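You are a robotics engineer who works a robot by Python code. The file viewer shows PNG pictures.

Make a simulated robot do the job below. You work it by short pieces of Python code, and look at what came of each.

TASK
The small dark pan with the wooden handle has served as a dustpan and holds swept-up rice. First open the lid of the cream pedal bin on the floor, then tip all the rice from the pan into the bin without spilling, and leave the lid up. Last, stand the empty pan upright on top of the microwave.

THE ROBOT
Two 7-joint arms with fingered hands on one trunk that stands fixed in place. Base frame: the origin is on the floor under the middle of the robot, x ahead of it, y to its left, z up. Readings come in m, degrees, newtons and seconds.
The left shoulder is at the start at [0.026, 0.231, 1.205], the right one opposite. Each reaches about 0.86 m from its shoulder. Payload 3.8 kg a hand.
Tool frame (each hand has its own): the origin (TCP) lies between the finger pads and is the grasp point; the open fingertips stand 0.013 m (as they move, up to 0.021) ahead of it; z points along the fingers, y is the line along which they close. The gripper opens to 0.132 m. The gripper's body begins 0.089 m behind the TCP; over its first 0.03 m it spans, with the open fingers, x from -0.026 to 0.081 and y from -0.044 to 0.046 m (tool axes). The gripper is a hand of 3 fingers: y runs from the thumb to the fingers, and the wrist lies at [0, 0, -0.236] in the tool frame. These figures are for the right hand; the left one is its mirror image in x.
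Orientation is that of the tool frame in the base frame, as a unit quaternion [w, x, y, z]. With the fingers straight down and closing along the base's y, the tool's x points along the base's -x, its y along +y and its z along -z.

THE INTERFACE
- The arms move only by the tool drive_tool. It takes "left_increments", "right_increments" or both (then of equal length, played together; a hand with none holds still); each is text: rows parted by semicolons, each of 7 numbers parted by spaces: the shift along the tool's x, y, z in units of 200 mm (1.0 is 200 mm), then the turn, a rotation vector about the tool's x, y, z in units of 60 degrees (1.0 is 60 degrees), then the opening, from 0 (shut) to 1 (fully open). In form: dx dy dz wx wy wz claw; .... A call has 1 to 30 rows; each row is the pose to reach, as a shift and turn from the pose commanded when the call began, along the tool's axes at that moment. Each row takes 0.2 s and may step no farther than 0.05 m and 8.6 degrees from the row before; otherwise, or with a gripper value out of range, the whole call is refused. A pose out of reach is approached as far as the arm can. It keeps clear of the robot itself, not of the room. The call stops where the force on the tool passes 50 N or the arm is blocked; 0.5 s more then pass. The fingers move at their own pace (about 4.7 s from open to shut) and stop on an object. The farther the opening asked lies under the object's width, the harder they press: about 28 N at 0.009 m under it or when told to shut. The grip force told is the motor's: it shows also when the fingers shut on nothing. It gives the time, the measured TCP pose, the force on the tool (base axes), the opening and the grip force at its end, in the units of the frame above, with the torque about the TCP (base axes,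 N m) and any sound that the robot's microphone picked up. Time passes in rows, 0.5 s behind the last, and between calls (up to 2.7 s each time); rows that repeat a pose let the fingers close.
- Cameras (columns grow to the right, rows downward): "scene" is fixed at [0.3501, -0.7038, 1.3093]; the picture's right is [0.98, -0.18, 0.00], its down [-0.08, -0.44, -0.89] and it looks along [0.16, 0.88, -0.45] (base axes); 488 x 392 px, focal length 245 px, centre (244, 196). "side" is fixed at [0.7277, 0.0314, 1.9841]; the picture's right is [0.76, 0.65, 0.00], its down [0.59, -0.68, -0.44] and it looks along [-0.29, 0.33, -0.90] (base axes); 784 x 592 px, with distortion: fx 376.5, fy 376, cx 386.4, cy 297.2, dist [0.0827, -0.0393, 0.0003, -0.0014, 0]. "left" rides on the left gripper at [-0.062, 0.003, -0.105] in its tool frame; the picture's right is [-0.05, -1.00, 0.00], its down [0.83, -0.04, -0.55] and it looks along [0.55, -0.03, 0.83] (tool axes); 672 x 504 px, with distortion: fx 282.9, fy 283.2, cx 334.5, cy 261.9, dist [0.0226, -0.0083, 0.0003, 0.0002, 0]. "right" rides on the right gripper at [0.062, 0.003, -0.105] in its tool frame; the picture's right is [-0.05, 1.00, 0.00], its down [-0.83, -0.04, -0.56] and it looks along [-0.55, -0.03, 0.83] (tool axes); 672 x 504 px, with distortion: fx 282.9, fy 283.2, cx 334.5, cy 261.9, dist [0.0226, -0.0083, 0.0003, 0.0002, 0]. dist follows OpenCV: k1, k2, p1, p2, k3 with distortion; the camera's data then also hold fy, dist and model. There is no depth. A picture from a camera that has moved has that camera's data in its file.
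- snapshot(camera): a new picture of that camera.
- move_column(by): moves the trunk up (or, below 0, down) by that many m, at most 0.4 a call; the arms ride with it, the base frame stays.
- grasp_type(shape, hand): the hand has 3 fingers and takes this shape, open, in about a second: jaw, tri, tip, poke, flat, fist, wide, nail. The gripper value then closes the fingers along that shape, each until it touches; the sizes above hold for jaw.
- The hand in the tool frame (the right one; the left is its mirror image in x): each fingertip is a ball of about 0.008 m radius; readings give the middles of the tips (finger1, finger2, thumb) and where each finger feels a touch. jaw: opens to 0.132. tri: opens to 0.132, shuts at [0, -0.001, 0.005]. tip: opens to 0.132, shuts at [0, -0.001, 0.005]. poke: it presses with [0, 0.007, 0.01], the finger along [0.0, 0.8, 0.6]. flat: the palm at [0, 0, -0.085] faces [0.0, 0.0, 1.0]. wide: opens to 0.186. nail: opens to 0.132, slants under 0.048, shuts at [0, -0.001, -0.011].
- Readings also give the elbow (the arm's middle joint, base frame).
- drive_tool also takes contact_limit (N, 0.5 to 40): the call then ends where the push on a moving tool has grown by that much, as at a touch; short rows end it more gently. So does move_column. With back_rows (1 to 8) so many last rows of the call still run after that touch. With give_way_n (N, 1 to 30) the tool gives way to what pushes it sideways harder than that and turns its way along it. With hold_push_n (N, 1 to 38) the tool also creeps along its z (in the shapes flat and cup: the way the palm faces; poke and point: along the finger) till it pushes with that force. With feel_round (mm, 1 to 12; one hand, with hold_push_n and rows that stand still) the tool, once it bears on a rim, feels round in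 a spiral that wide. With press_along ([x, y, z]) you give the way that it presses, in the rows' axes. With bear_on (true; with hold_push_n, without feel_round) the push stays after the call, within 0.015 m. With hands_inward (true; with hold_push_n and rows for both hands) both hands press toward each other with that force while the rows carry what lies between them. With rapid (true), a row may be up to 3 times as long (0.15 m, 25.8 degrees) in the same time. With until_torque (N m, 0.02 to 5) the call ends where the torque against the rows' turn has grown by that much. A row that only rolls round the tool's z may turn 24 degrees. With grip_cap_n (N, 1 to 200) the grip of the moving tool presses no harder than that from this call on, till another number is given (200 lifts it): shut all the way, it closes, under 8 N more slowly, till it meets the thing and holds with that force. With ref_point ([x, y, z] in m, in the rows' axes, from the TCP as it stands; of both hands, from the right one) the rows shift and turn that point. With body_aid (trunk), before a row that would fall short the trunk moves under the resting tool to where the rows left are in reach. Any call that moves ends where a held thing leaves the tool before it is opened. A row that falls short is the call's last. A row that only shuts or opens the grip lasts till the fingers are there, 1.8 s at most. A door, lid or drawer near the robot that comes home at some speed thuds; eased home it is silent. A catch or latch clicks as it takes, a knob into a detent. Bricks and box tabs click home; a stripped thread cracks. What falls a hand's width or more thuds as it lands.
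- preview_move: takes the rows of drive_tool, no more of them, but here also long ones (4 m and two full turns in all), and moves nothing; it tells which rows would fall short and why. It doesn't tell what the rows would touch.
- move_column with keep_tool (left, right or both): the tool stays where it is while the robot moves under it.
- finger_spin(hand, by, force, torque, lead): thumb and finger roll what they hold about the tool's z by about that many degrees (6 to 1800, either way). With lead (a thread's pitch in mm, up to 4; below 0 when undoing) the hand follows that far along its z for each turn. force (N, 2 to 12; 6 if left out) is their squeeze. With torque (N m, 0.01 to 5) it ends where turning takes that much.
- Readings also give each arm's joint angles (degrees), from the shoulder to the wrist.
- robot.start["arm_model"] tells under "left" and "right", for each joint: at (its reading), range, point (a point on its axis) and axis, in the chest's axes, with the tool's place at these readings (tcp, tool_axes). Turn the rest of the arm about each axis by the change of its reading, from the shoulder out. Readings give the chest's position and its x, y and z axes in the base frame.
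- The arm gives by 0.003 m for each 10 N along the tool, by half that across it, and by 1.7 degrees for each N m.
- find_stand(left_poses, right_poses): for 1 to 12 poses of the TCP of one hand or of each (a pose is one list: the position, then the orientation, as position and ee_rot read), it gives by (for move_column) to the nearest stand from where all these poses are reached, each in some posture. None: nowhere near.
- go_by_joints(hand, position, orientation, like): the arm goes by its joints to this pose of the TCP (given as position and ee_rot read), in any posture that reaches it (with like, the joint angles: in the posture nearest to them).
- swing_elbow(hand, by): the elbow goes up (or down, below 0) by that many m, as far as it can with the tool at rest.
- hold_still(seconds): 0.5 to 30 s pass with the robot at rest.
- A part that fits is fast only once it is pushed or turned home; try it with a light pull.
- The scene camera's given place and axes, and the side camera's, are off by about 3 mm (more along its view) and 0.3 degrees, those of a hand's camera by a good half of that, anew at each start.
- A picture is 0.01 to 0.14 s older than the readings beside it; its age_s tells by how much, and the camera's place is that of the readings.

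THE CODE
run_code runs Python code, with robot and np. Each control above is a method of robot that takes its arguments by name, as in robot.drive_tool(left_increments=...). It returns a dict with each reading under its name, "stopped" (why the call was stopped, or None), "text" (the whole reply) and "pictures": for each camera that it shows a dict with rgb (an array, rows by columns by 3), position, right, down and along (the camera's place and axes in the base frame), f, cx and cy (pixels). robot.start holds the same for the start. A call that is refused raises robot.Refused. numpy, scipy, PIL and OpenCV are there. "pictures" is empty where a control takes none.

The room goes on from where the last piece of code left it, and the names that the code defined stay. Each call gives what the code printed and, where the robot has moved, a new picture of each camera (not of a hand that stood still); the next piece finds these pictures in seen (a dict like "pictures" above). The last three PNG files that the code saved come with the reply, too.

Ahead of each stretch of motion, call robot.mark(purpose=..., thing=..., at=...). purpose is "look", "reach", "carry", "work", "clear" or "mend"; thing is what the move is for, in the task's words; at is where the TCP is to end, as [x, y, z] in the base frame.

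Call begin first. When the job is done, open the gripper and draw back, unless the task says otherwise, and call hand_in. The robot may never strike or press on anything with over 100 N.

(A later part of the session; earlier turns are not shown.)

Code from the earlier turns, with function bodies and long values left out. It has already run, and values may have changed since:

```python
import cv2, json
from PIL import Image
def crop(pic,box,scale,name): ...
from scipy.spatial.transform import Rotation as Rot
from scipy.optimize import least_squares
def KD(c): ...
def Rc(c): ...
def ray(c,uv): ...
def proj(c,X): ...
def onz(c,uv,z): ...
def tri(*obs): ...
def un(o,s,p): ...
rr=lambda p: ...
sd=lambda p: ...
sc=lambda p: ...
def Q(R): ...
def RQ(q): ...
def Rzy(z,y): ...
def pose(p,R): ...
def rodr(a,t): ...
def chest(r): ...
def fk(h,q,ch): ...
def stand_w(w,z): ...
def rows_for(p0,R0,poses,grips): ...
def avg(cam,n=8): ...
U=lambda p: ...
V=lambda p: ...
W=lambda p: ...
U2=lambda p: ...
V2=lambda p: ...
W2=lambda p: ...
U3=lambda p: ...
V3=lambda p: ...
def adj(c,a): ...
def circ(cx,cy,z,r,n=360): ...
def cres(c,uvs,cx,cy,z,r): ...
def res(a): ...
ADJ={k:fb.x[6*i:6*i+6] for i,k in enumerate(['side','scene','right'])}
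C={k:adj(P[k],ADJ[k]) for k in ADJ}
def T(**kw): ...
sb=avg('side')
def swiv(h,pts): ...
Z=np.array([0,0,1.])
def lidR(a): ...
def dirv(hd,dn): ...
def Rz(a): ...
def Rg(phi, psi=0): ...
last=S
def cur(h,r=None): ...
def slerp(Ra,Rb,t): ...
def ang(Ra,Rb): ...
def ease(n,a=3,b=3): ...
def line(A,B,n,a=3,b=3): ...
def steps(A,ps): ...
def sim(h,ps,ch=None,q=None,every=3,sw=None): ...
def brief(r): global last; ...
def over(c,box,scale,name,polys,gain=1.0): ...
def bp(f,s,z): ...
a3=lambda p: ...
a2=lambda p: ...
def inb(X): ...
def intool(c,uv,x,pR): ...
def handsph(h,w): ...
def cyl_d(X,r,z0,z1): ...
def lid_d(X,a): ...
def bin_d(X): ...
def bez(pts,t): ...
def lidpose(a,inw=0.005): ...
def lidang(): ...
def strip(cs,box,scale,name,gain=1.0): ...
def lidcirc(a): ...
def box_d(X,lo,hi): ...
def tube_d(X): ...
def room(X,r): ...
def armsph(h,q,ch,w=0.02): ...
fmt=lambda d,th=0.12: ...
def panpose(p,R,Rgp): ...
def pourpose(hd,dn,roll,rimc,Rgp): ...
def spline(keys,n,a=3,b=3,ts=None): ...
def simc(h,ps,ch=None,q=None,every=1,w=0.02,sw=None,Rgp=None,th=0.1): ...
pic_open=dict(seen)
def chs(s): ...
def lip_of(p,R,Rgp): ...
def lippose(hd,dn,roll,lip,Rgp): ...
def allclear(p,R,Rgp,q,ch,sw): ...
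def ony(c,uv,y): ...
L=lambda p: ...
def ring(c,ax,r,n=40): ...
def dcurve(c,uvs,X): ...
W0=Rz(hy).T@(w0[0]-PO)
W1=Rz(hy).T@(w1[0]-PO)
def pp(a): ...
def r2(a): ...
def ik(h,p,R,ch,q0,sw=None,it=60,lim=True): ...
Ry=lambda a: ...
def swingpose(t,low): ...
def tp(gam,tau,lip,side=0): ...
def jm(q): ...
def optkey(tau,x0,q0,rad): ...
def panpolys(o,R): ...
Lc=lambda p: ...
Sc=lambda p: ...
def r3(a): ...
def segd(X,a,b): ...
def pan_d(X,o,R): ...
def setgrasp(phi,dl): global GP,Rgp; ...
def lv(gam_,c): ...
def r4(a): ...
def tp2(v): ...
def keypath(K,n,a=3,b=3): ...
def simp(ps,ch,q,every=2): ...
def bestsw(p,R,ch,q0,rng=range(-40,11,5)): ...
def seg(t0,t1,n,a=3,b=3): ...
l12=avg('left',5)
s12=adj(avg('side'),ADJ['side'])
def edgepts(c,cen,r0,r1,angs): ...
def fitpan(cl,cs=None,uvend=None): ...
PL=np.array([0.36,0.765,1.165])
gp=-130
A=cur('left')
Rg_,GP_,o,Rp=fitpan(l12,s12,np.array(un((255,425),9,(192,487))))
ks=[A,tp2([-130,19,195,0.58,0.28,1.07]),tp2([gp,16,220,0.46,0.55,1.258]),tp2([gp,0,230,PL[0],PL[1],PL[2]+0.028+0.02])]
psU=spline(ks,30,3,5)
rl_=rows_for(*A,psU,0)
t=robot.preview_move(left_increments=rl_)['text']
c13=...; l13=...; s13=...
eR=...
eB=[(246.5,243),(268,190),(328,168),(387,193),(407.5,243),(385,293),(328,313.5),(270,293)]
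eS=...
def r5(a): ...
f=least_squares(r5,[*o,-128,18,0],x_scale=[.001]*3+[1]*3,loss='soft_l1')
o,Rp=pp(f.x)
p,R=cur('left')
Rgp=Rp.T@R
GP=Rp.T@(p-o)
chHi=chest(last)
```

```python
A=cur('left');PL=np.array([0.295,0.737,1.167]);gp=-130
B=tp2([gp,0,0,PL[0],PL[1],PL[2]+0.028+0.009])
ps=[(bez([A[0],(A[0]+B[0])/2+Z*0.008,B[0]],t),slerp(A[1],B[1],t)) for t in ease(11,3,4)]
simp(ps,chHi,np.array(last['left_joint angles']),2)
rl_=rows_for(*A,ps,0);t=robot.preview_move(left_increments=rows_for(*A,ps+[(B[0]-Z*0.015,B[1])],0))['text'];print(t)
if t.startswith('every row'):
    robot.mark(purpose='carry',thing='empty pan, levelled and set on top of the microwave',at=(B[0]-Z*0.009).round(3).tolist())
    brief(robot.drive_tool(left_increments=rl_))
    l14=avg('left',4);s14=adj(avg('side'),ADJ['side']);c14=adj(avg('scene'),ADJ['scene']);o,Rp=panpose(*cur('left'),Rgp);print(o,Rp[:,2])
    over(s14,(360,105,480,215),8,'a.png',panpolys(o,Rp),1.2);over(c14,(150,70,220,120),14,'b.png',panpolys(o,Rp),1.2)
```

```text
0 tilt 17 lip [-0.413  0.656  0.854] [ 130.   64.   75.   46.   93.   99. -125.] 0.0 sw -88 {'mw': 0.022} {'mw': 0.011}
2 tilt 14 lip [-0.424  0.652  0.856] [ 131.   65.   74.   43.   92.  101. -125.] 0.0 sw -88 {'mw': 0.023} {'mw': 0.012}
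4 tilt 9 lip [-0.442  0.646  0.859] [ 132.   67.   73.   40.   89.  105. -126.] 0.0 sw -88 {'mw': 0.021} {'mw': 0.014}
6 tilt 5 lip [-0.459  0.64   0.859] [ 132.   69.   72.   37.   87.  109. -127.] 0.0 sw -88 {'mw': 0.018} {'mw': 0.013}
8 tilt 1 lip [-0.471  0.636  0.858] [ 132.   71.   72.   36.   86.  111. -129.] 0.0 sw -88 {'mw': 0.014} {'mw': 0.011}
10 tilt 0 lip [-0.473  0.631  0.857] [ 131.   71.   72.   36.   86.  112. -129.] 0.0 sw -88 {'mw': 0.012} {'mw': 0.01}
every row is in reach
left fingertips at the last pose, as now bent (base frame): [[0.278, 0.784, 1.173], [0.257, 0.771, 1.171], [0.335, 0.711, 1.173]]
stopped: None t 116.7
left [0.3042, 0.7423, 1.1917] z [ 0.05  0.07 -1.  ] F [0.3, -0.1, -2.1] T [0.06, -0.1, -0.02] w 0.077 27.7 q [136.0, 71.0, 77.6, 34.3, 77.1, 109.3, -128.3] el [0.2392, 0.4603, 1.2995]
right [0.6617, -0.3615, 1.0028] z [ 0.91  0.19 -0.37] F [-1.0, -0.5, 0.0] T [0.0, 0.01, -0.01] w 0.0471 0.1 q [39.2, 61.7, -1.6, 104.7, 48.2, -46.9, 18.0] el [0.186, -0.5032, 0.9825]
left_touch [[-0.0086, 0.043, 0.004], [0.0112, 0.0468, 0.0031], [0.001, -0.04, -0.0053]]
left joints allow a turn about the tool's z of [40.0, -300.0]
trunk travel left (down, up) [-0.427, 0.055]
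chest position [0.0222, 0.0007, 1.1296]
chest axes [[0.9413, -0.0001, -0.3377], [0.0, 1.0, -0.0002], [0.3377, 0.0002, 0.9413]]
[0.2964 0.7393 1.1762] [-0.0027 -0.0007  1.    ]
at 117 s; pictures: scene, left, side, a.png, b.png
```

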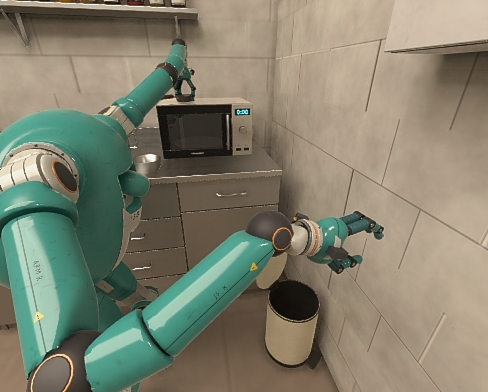

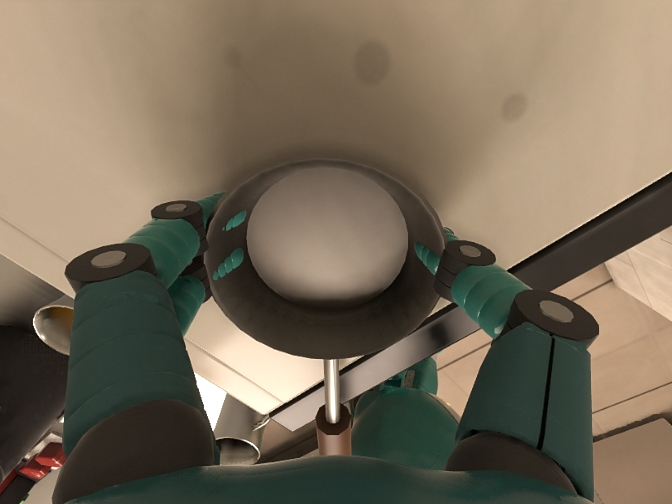

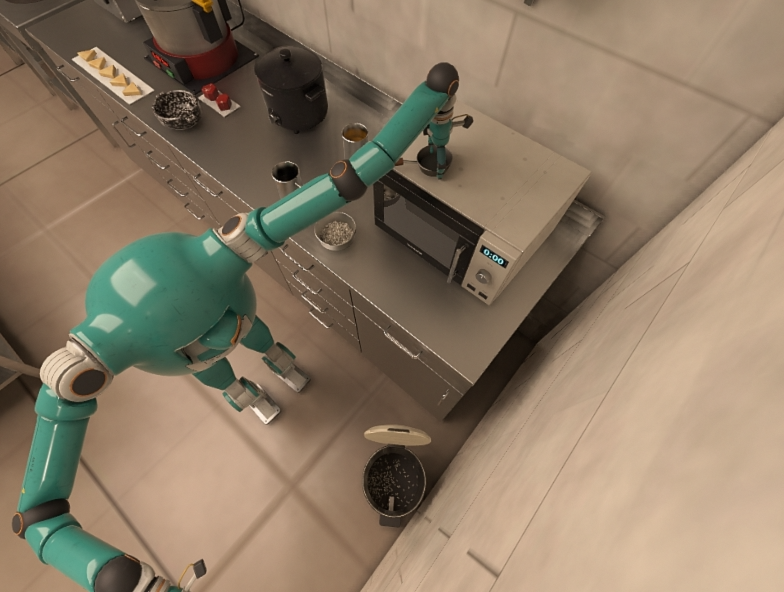

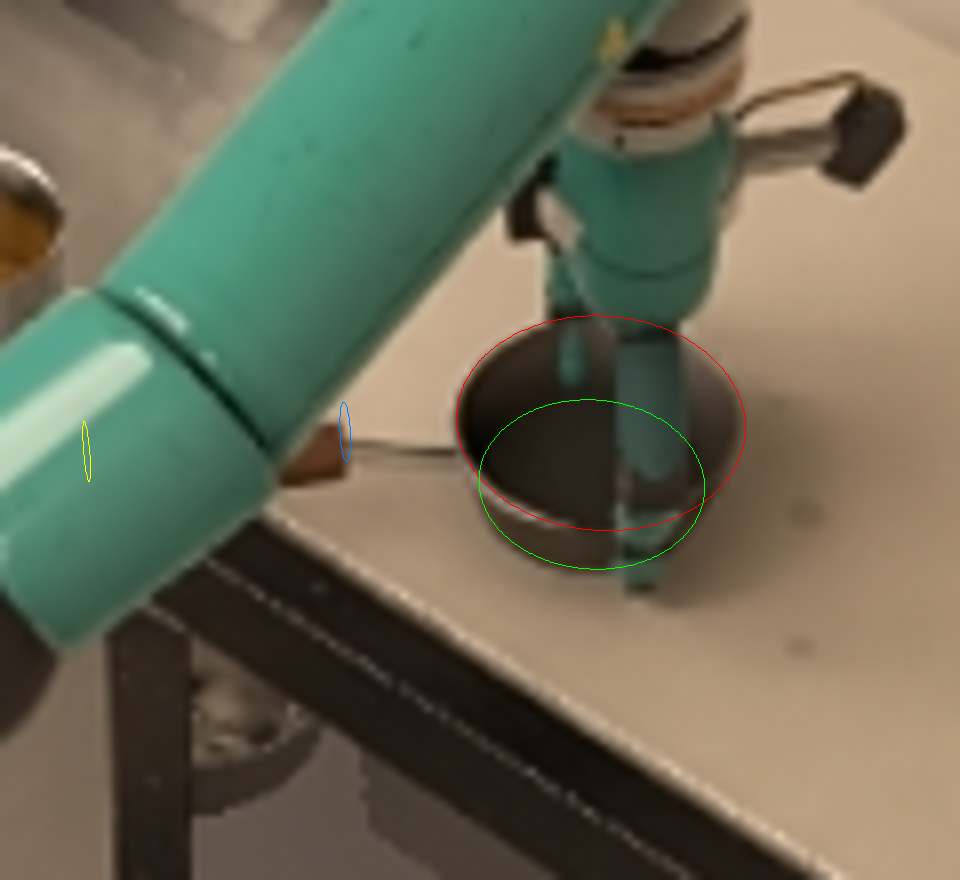

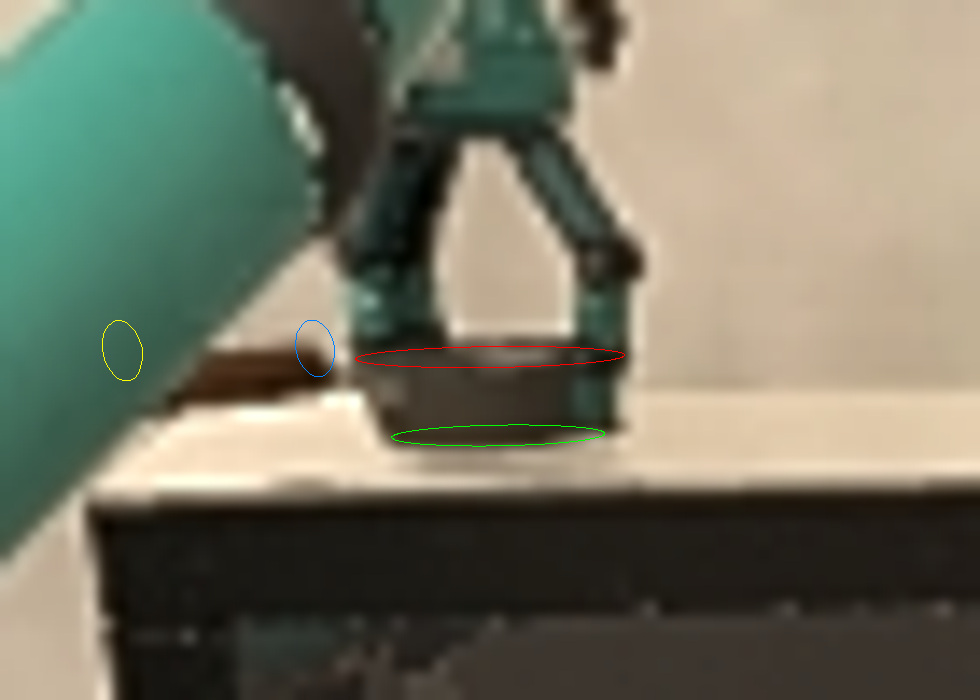

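```python
A=cur('left')
ps=[(A[0]-Z*d_,A[1]) for d_ in [0.002,0.004,0.0055,0.007,0.0085,0.01,0.0115,0.013,0.0145]]
brief(robot.drive_tool(left_increments=rows_for(*A,ps,0),contact_limit=3.5))
c15=adj(avg('scene'),ADJ['scene']);o,Rp=panpose(*cur('left'),Rgp);print(o)
crop(c15,(150,70,220,120),14,'b.png')
```

```text
stopped: stopped in row 6 (left hand): the force on the tool changed by as much as was asked; the commanded pose now lies on the row's line, as far along as the tool got t 118.3
left [0.3028, 0.7432, 1.1854] z [ 0.05  0.07 -1.  ] F [-0.7, 0.5, -0.8] T [-0.01, -0.01, 0.04] w 0.0776 28.4 q [136.5, 69.8, 80.9, 36.7, 73.3, 107.4, -129.2] el [0.2413, 0.4565, 1.302]
right [0.6616, -0.3616, 1.0025] z [ 0.91  0.19 -0.37] F [0.9, -0.4, -0.7] T [0.03, -0.03, -0.04] w 0.0471 0.1 q [39.2, 61.7, -1.6, 104.6, 48.2, -46.9, 18.0] el [0.186, -0.5032, 0.9825]
left_touch [[-0.0087, 0.0426, 0.0043], [0.0106, 0.0474, 0.0038], [0.0005, -0.043, -0.0148]]
left joints allow a turn about the tool's z of [40.0, -300.0]
trunk travel left (down, up) [-0.427, 0.055]
chest position [0.022, 0.0005, 1.1297]
chest axes [[0.9415, 0.0, -0.3371], [0.0, 1.0, 0.0], [0.3371, 0.0, 0.9415]]
stopped in row 6 (left hand) the force on the tool changed by as much as was asked; the commanded pose now lies on the row's line, as far along as the tool got
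[0.295  0.7402 1.1699]
at 118 s; pictures: scene, left, side, b.png
```

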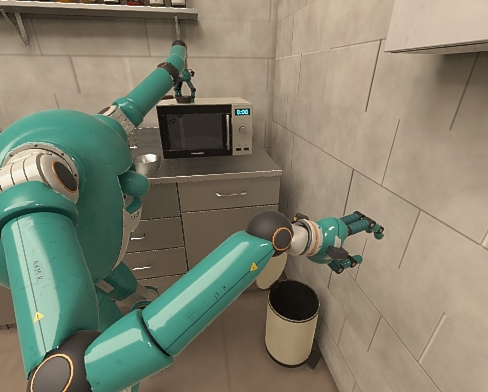

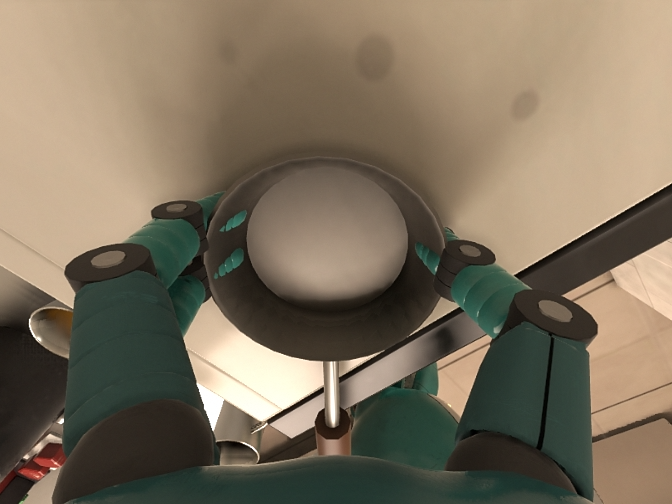

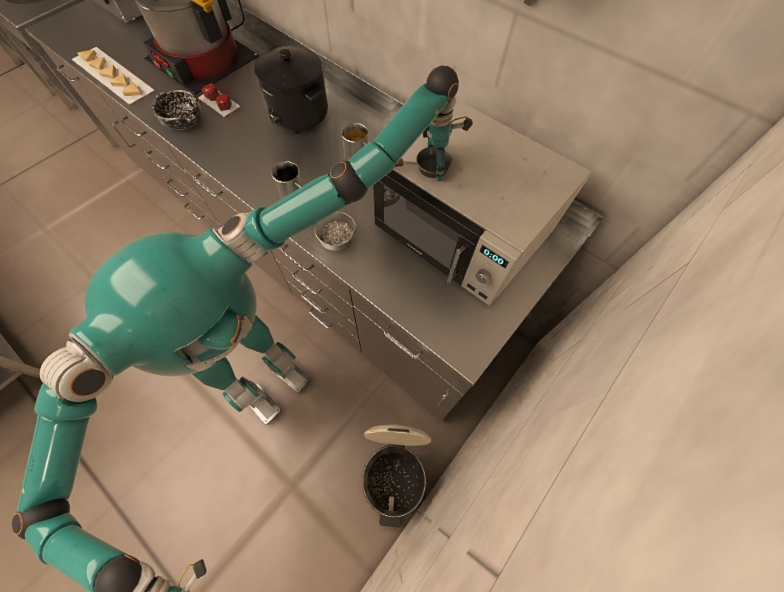

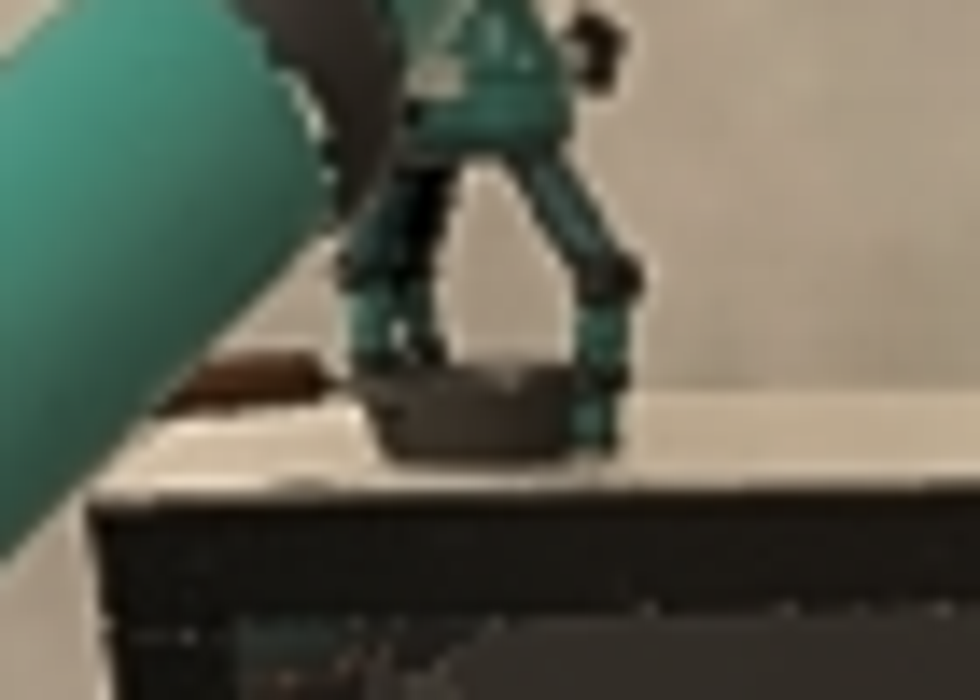

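```python
A=cur('left');u=dirv(gp,0);oP=np.array([0.295,0.740,1.168])
lean=lambda a:rodr(dirv(gp+90,0),np.radians(a))@A[1]
A1=(A[0]+Z*0.001,A[1])
K1=(A[0]+Z*0.045+u*0.012,lean(9));K2=(A[0]+Z*0.085+u*0.04+np.array([0.025,-0.02,0]),lean(20));B=(np.array([0.42,0.53,1.27]),Rz(-12)@lean(42))
ps=[A]*3+[A1]*6+spline([A1,K1,K2,B],17,2,3,ts=[0,3,6.5,15]);gr=list(np.linspace(0.62,0.95,8))+[0.95]*18
print(steps(A,ps));simc('left',ps[9:],every=2,w=0.125)
hs=handsph('left',0.125);print([float((pan_d(p+hs[:,:3]@R.T,oP,Rz(gp))-hs[:,3]).min().round(3)) for p,R in ps[8:]])
rl_=rows_for(*A,ps,gr);t=robot.preview_move(left_increments=rl_)['text'];print(t)
if t.startswith('every row'):
    robot.mark(purpose='clear',thing='empty pan on top of the microwave',at=B[0].tolist())
    brief(robot.drive_tool(left_increments=rows_for(*A,ps[:9],gr[:9])))
```

```text
(np.float64(0.02789419596532211), np.float64(3.3005385568422865))
0 [0.302 0.743 1.192] [ 137.   69.   80.   38.   73.  107. -130.] 0.0 el [0.24 0.45 1.31] sw -101 {'mw': 0.012}
2 [0.297 0.739 1.217] [ 141.   65.   77.   46.   74.  104. -134.] 0.0 el [0.25 0.43 1.32] sw -102 {'mw': 0.037}
4 [0.295 0.724 1.246] [ 143.   58.   73.   57.   75.  101. -139.] 0.0 el [0.27 0.4  1.34] sw -102 {'mw': 0.065}
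6 [0.3   0.697 1.268] [ 144.   50.   71.   70.   77.   98. -144.] 0.0 el [0.29 0.36 1.35] sw -101 {'mw': 0.087}
8 [0.317 0.663 1.28 ] [ 144.   42.   70.   81.   79.   96. -148.] 0.0 el [0.3  0.31 1.35] sw -100 {'mw': 0.099}
10 [0.343 0.625 1.283] [ 143.   33.   71.   91.   83.   95. -151.] 0.0 el [0.32 0.27 1.35] sw -98 {}
12 [0.375 0.584 1.279] [ 141.   24.   71.  100.   87.   93. -154.] 0.0 el [0.33 0.22 1.33] sw -95 {'mw': 0.097}
14 [0.406 0.546 1.273] [ 139.   16.   72.  107.   91.   92. -154.] 0.0 el [0.34 0.18 1.31] sw -91 {'mw': 0.095}
16 [0.42 0.53 1.27] [ 138.   12.   73.  110.   93.   91. -154.] 0.0 el [0.34 0.16 1.3 ] sw -89 {'mw': 0.098}
[0.012, 0.012, 0.011, 0.017, 0.027, 0.038, 0.048, 0.057, 0.065, 0.064, 0.065, 0.071, 0.078, 0.088, 0.103, 0.117, 0.127, 0.133]
every row is in reach
left fingertips at the last pose, as now bent (base frame): [[0.402, 0.574, 1.278], [0.386, 0.569, 1.261], [0.448, 0.494, 1.264]]
stopped: None t 122.0
left [0.3027, 0.7432, 1.1853] z [ 0.05  0.07 -1.  ] F [0.0, -0.9, 0.2] T [-0.02, -0.01, 0.03] w 0.1242 0.2 q [136.5, 69.8, 80.9, 36.8, 73.3, 107.4, -129.3] el [0.2413, 0.4565, 1.302]
right [0.6616, -0.3616, 1.0026] z [ 0.91  0.19 -0.37] F [-0.1, 0.2, 0.3] T [0.02, 0.01, 0.04] w 0.0471 0.0 q [39.2, 61.7, -1.6, 104.6, 48.2, -46.9, 18.0] el [0.186, -0.5032, 0.9825]
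left_mean force [0.3, 0.11, 0.05]
right_mean force [-0.08, 0.0, 0.11]
left joints allow a turn about the tool's z of [40.0, -300.0]
trunk travel left (down, up) [-0.427, 0.055]
chest position [0.022, 0.0005, 1.1298]
chest axes [[0.9415, 0.0, -0.3371], [0.0, 1.0, 0.0], [0.3371, 0.0, 0.9415]]
at 122 s; pictures: scene, left, side
```

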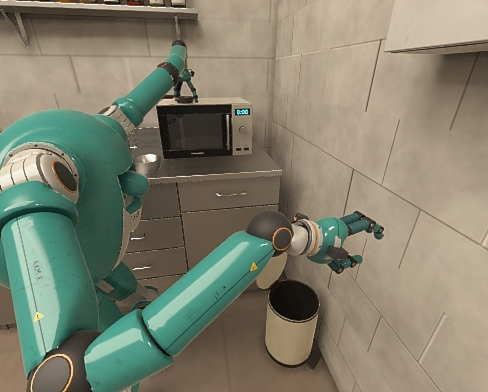

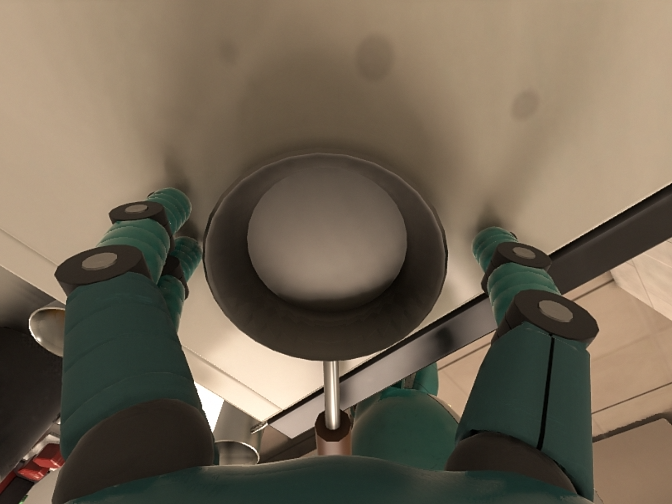

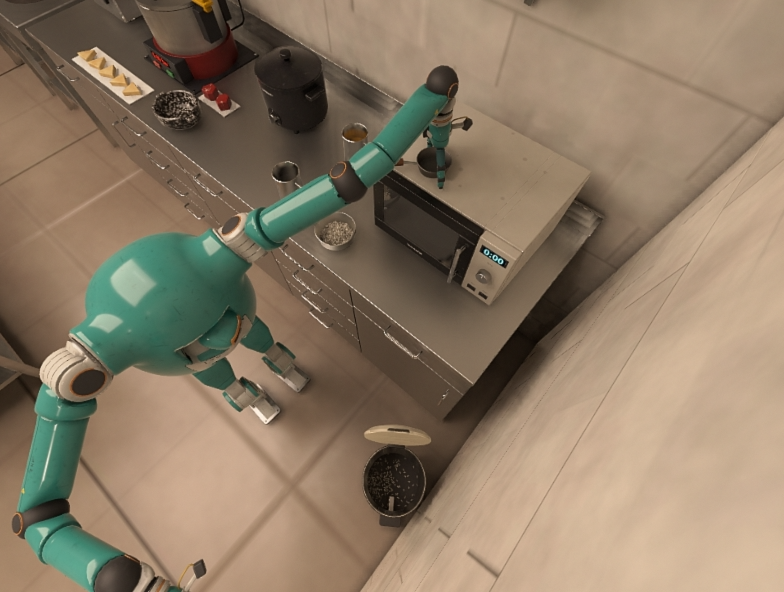

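```python
A=cur('left');pr=ps[9:]
brief(robot.drive_tool(left_increments=rows_for(*A,pr,1.0),right_increments='; '.join(['0 0 0 0 0 0 1']*len(pr))))
sF=adj(avg('side'),ADJ['side']);cF=adj(avg('scene'),ADJ['scene'])
over(sF,(360,105,480,215),8,'a.png',panpolys(oP,Rz(gp)),1.2);over(cF,(150,70,220,120),14,'b.png',panpolys(oP,Rz(gp)),1.2)
Image.fromarray(np.hstack([sb['rgb'],sF['rgb']])).save('c.png')
```

```text
stopped: None t 125.7
left [0.421, 0.5282, 1.2709] z [ 0.57  0.45 -0.69] F [0.4, 0.1, 0.3] T [0.01, 0.01, -0.01] w 0.1312 0.2 q [138.2, 12.0, 72.5, 110.0, 93.4, 90.9, -153.9] el [0.3414, 0.1591, 1.3008]
right [0.6616, -0.3618, 1.0027] z [ 0.91  0.19 -0.37] F [0.0, -0.6, 0.5] T [0.01, 0.0, 0.01] w 0.1318 0.0 q [39.2, 61.7, -1.6, 104.6, 48.2, -46.9, 18.0] el [0.186, -0.5032, 0.9825]
left joints allow a turn about the tool's z of [20.0, -320.0]
right joints allow a turn about the tool's z of [300.0, -320.0]
trunk travel left (down, up) [-0.427, 0.055]
chest position [0.022, 0.0004, 1.1298]
chest axes [[0.9415, 0.0, -0.337], [0.0, 1.0, 0.0001], [0.337, -0.0001, 0.9415]]
at 126 s; pictures: scene, right, left, side, a.png, b.png, c.png
```

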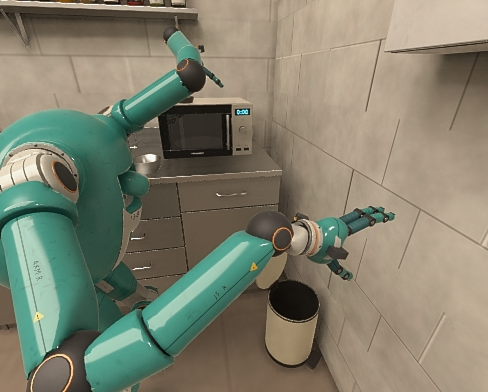

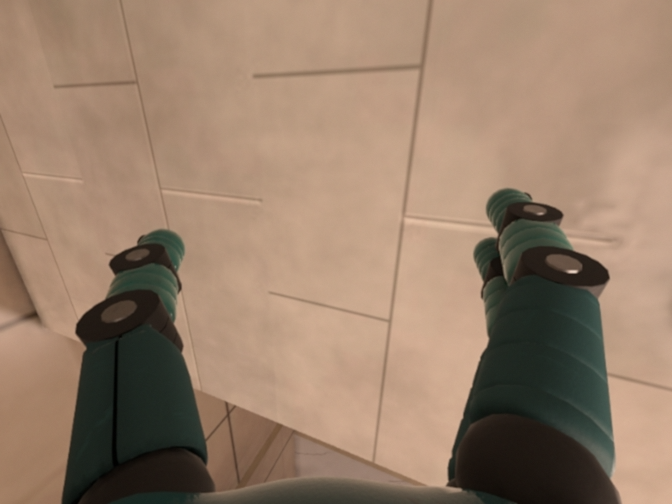

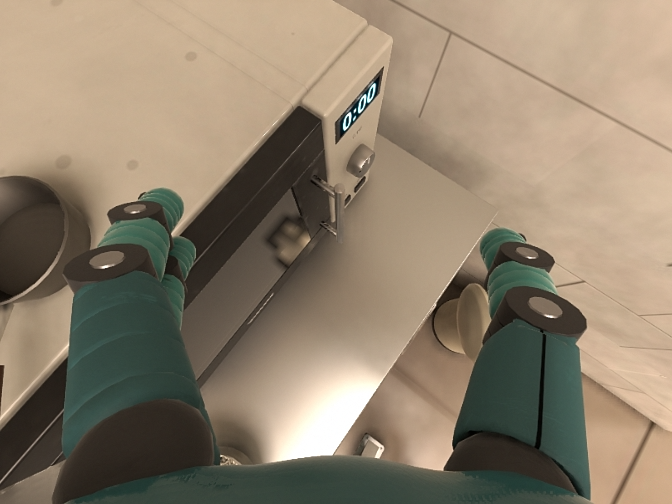

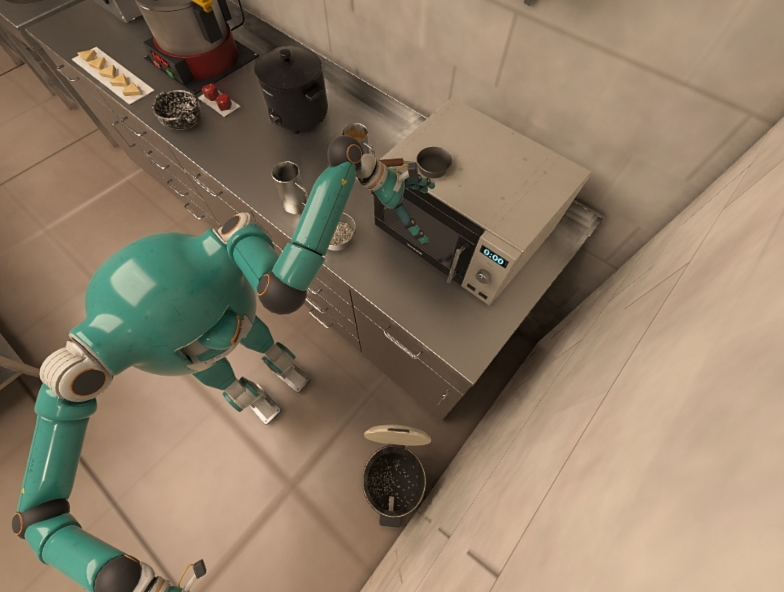

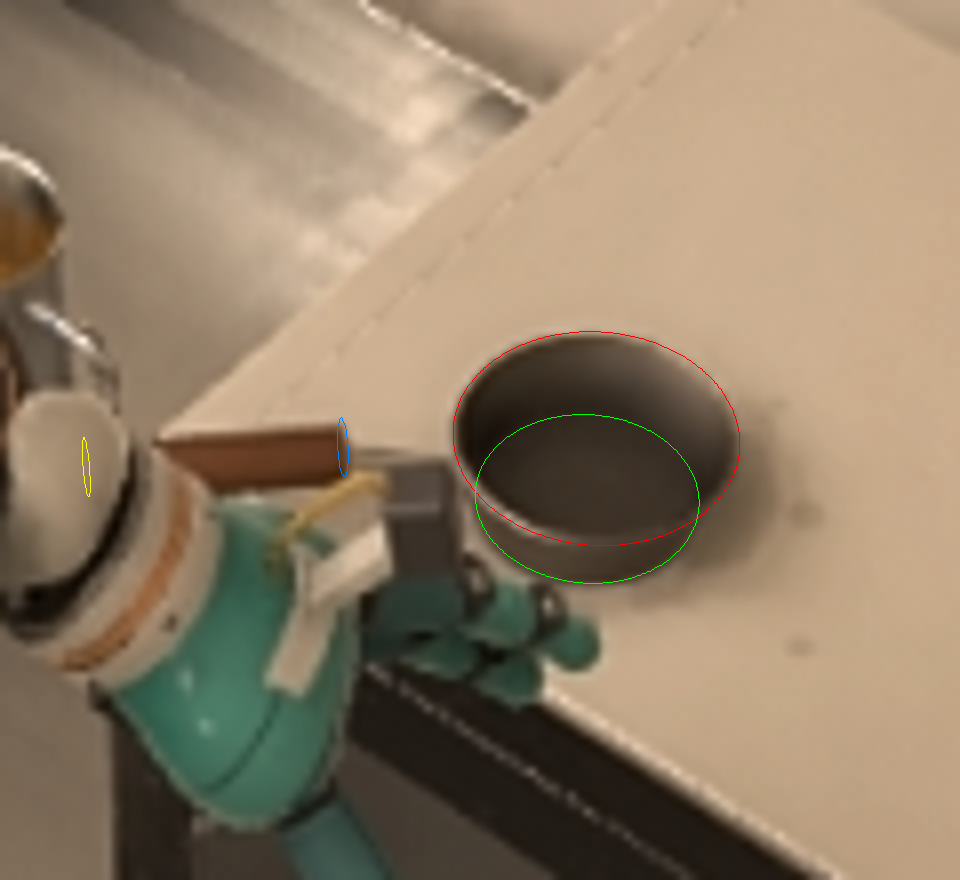

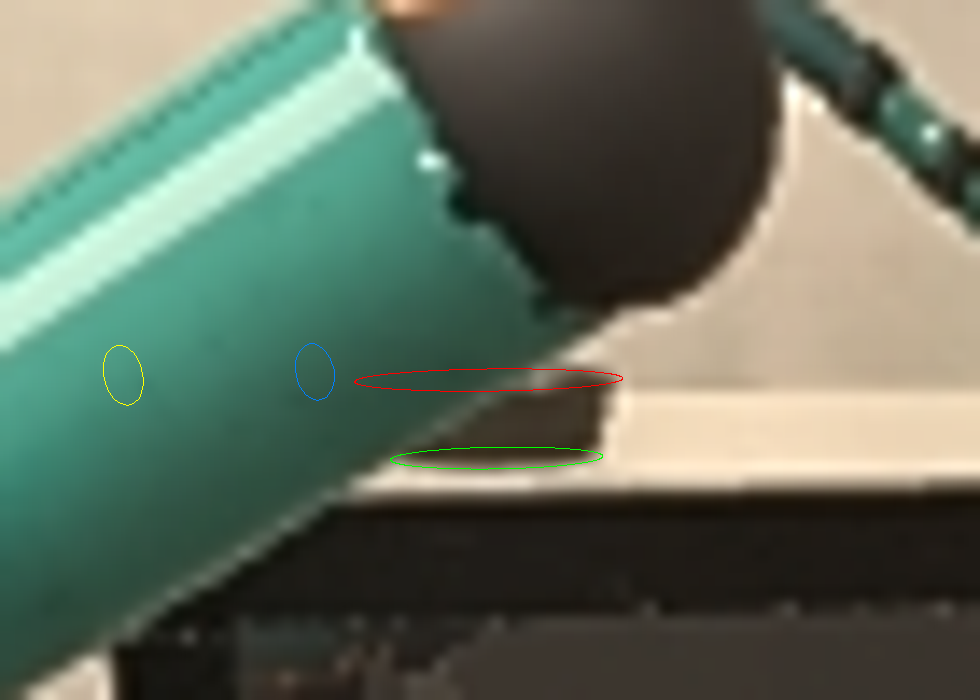

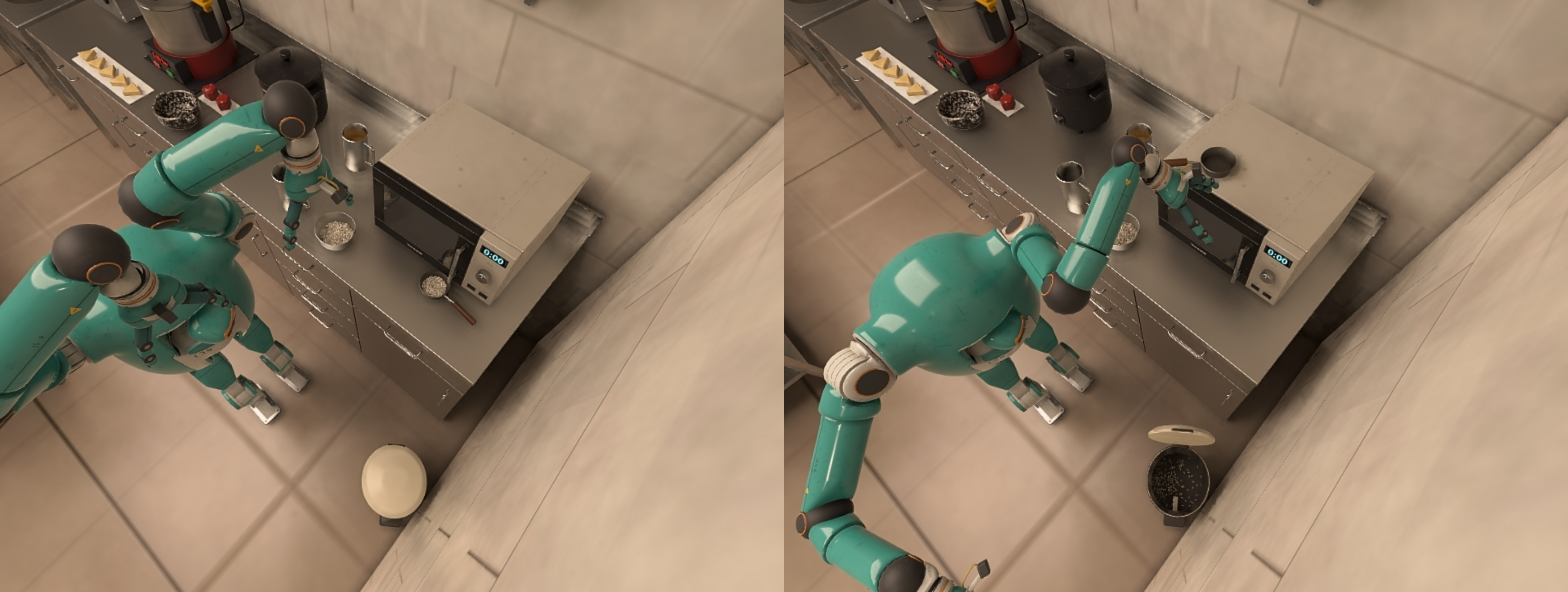

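Request:
hand_in()

```text
Handed in.
```

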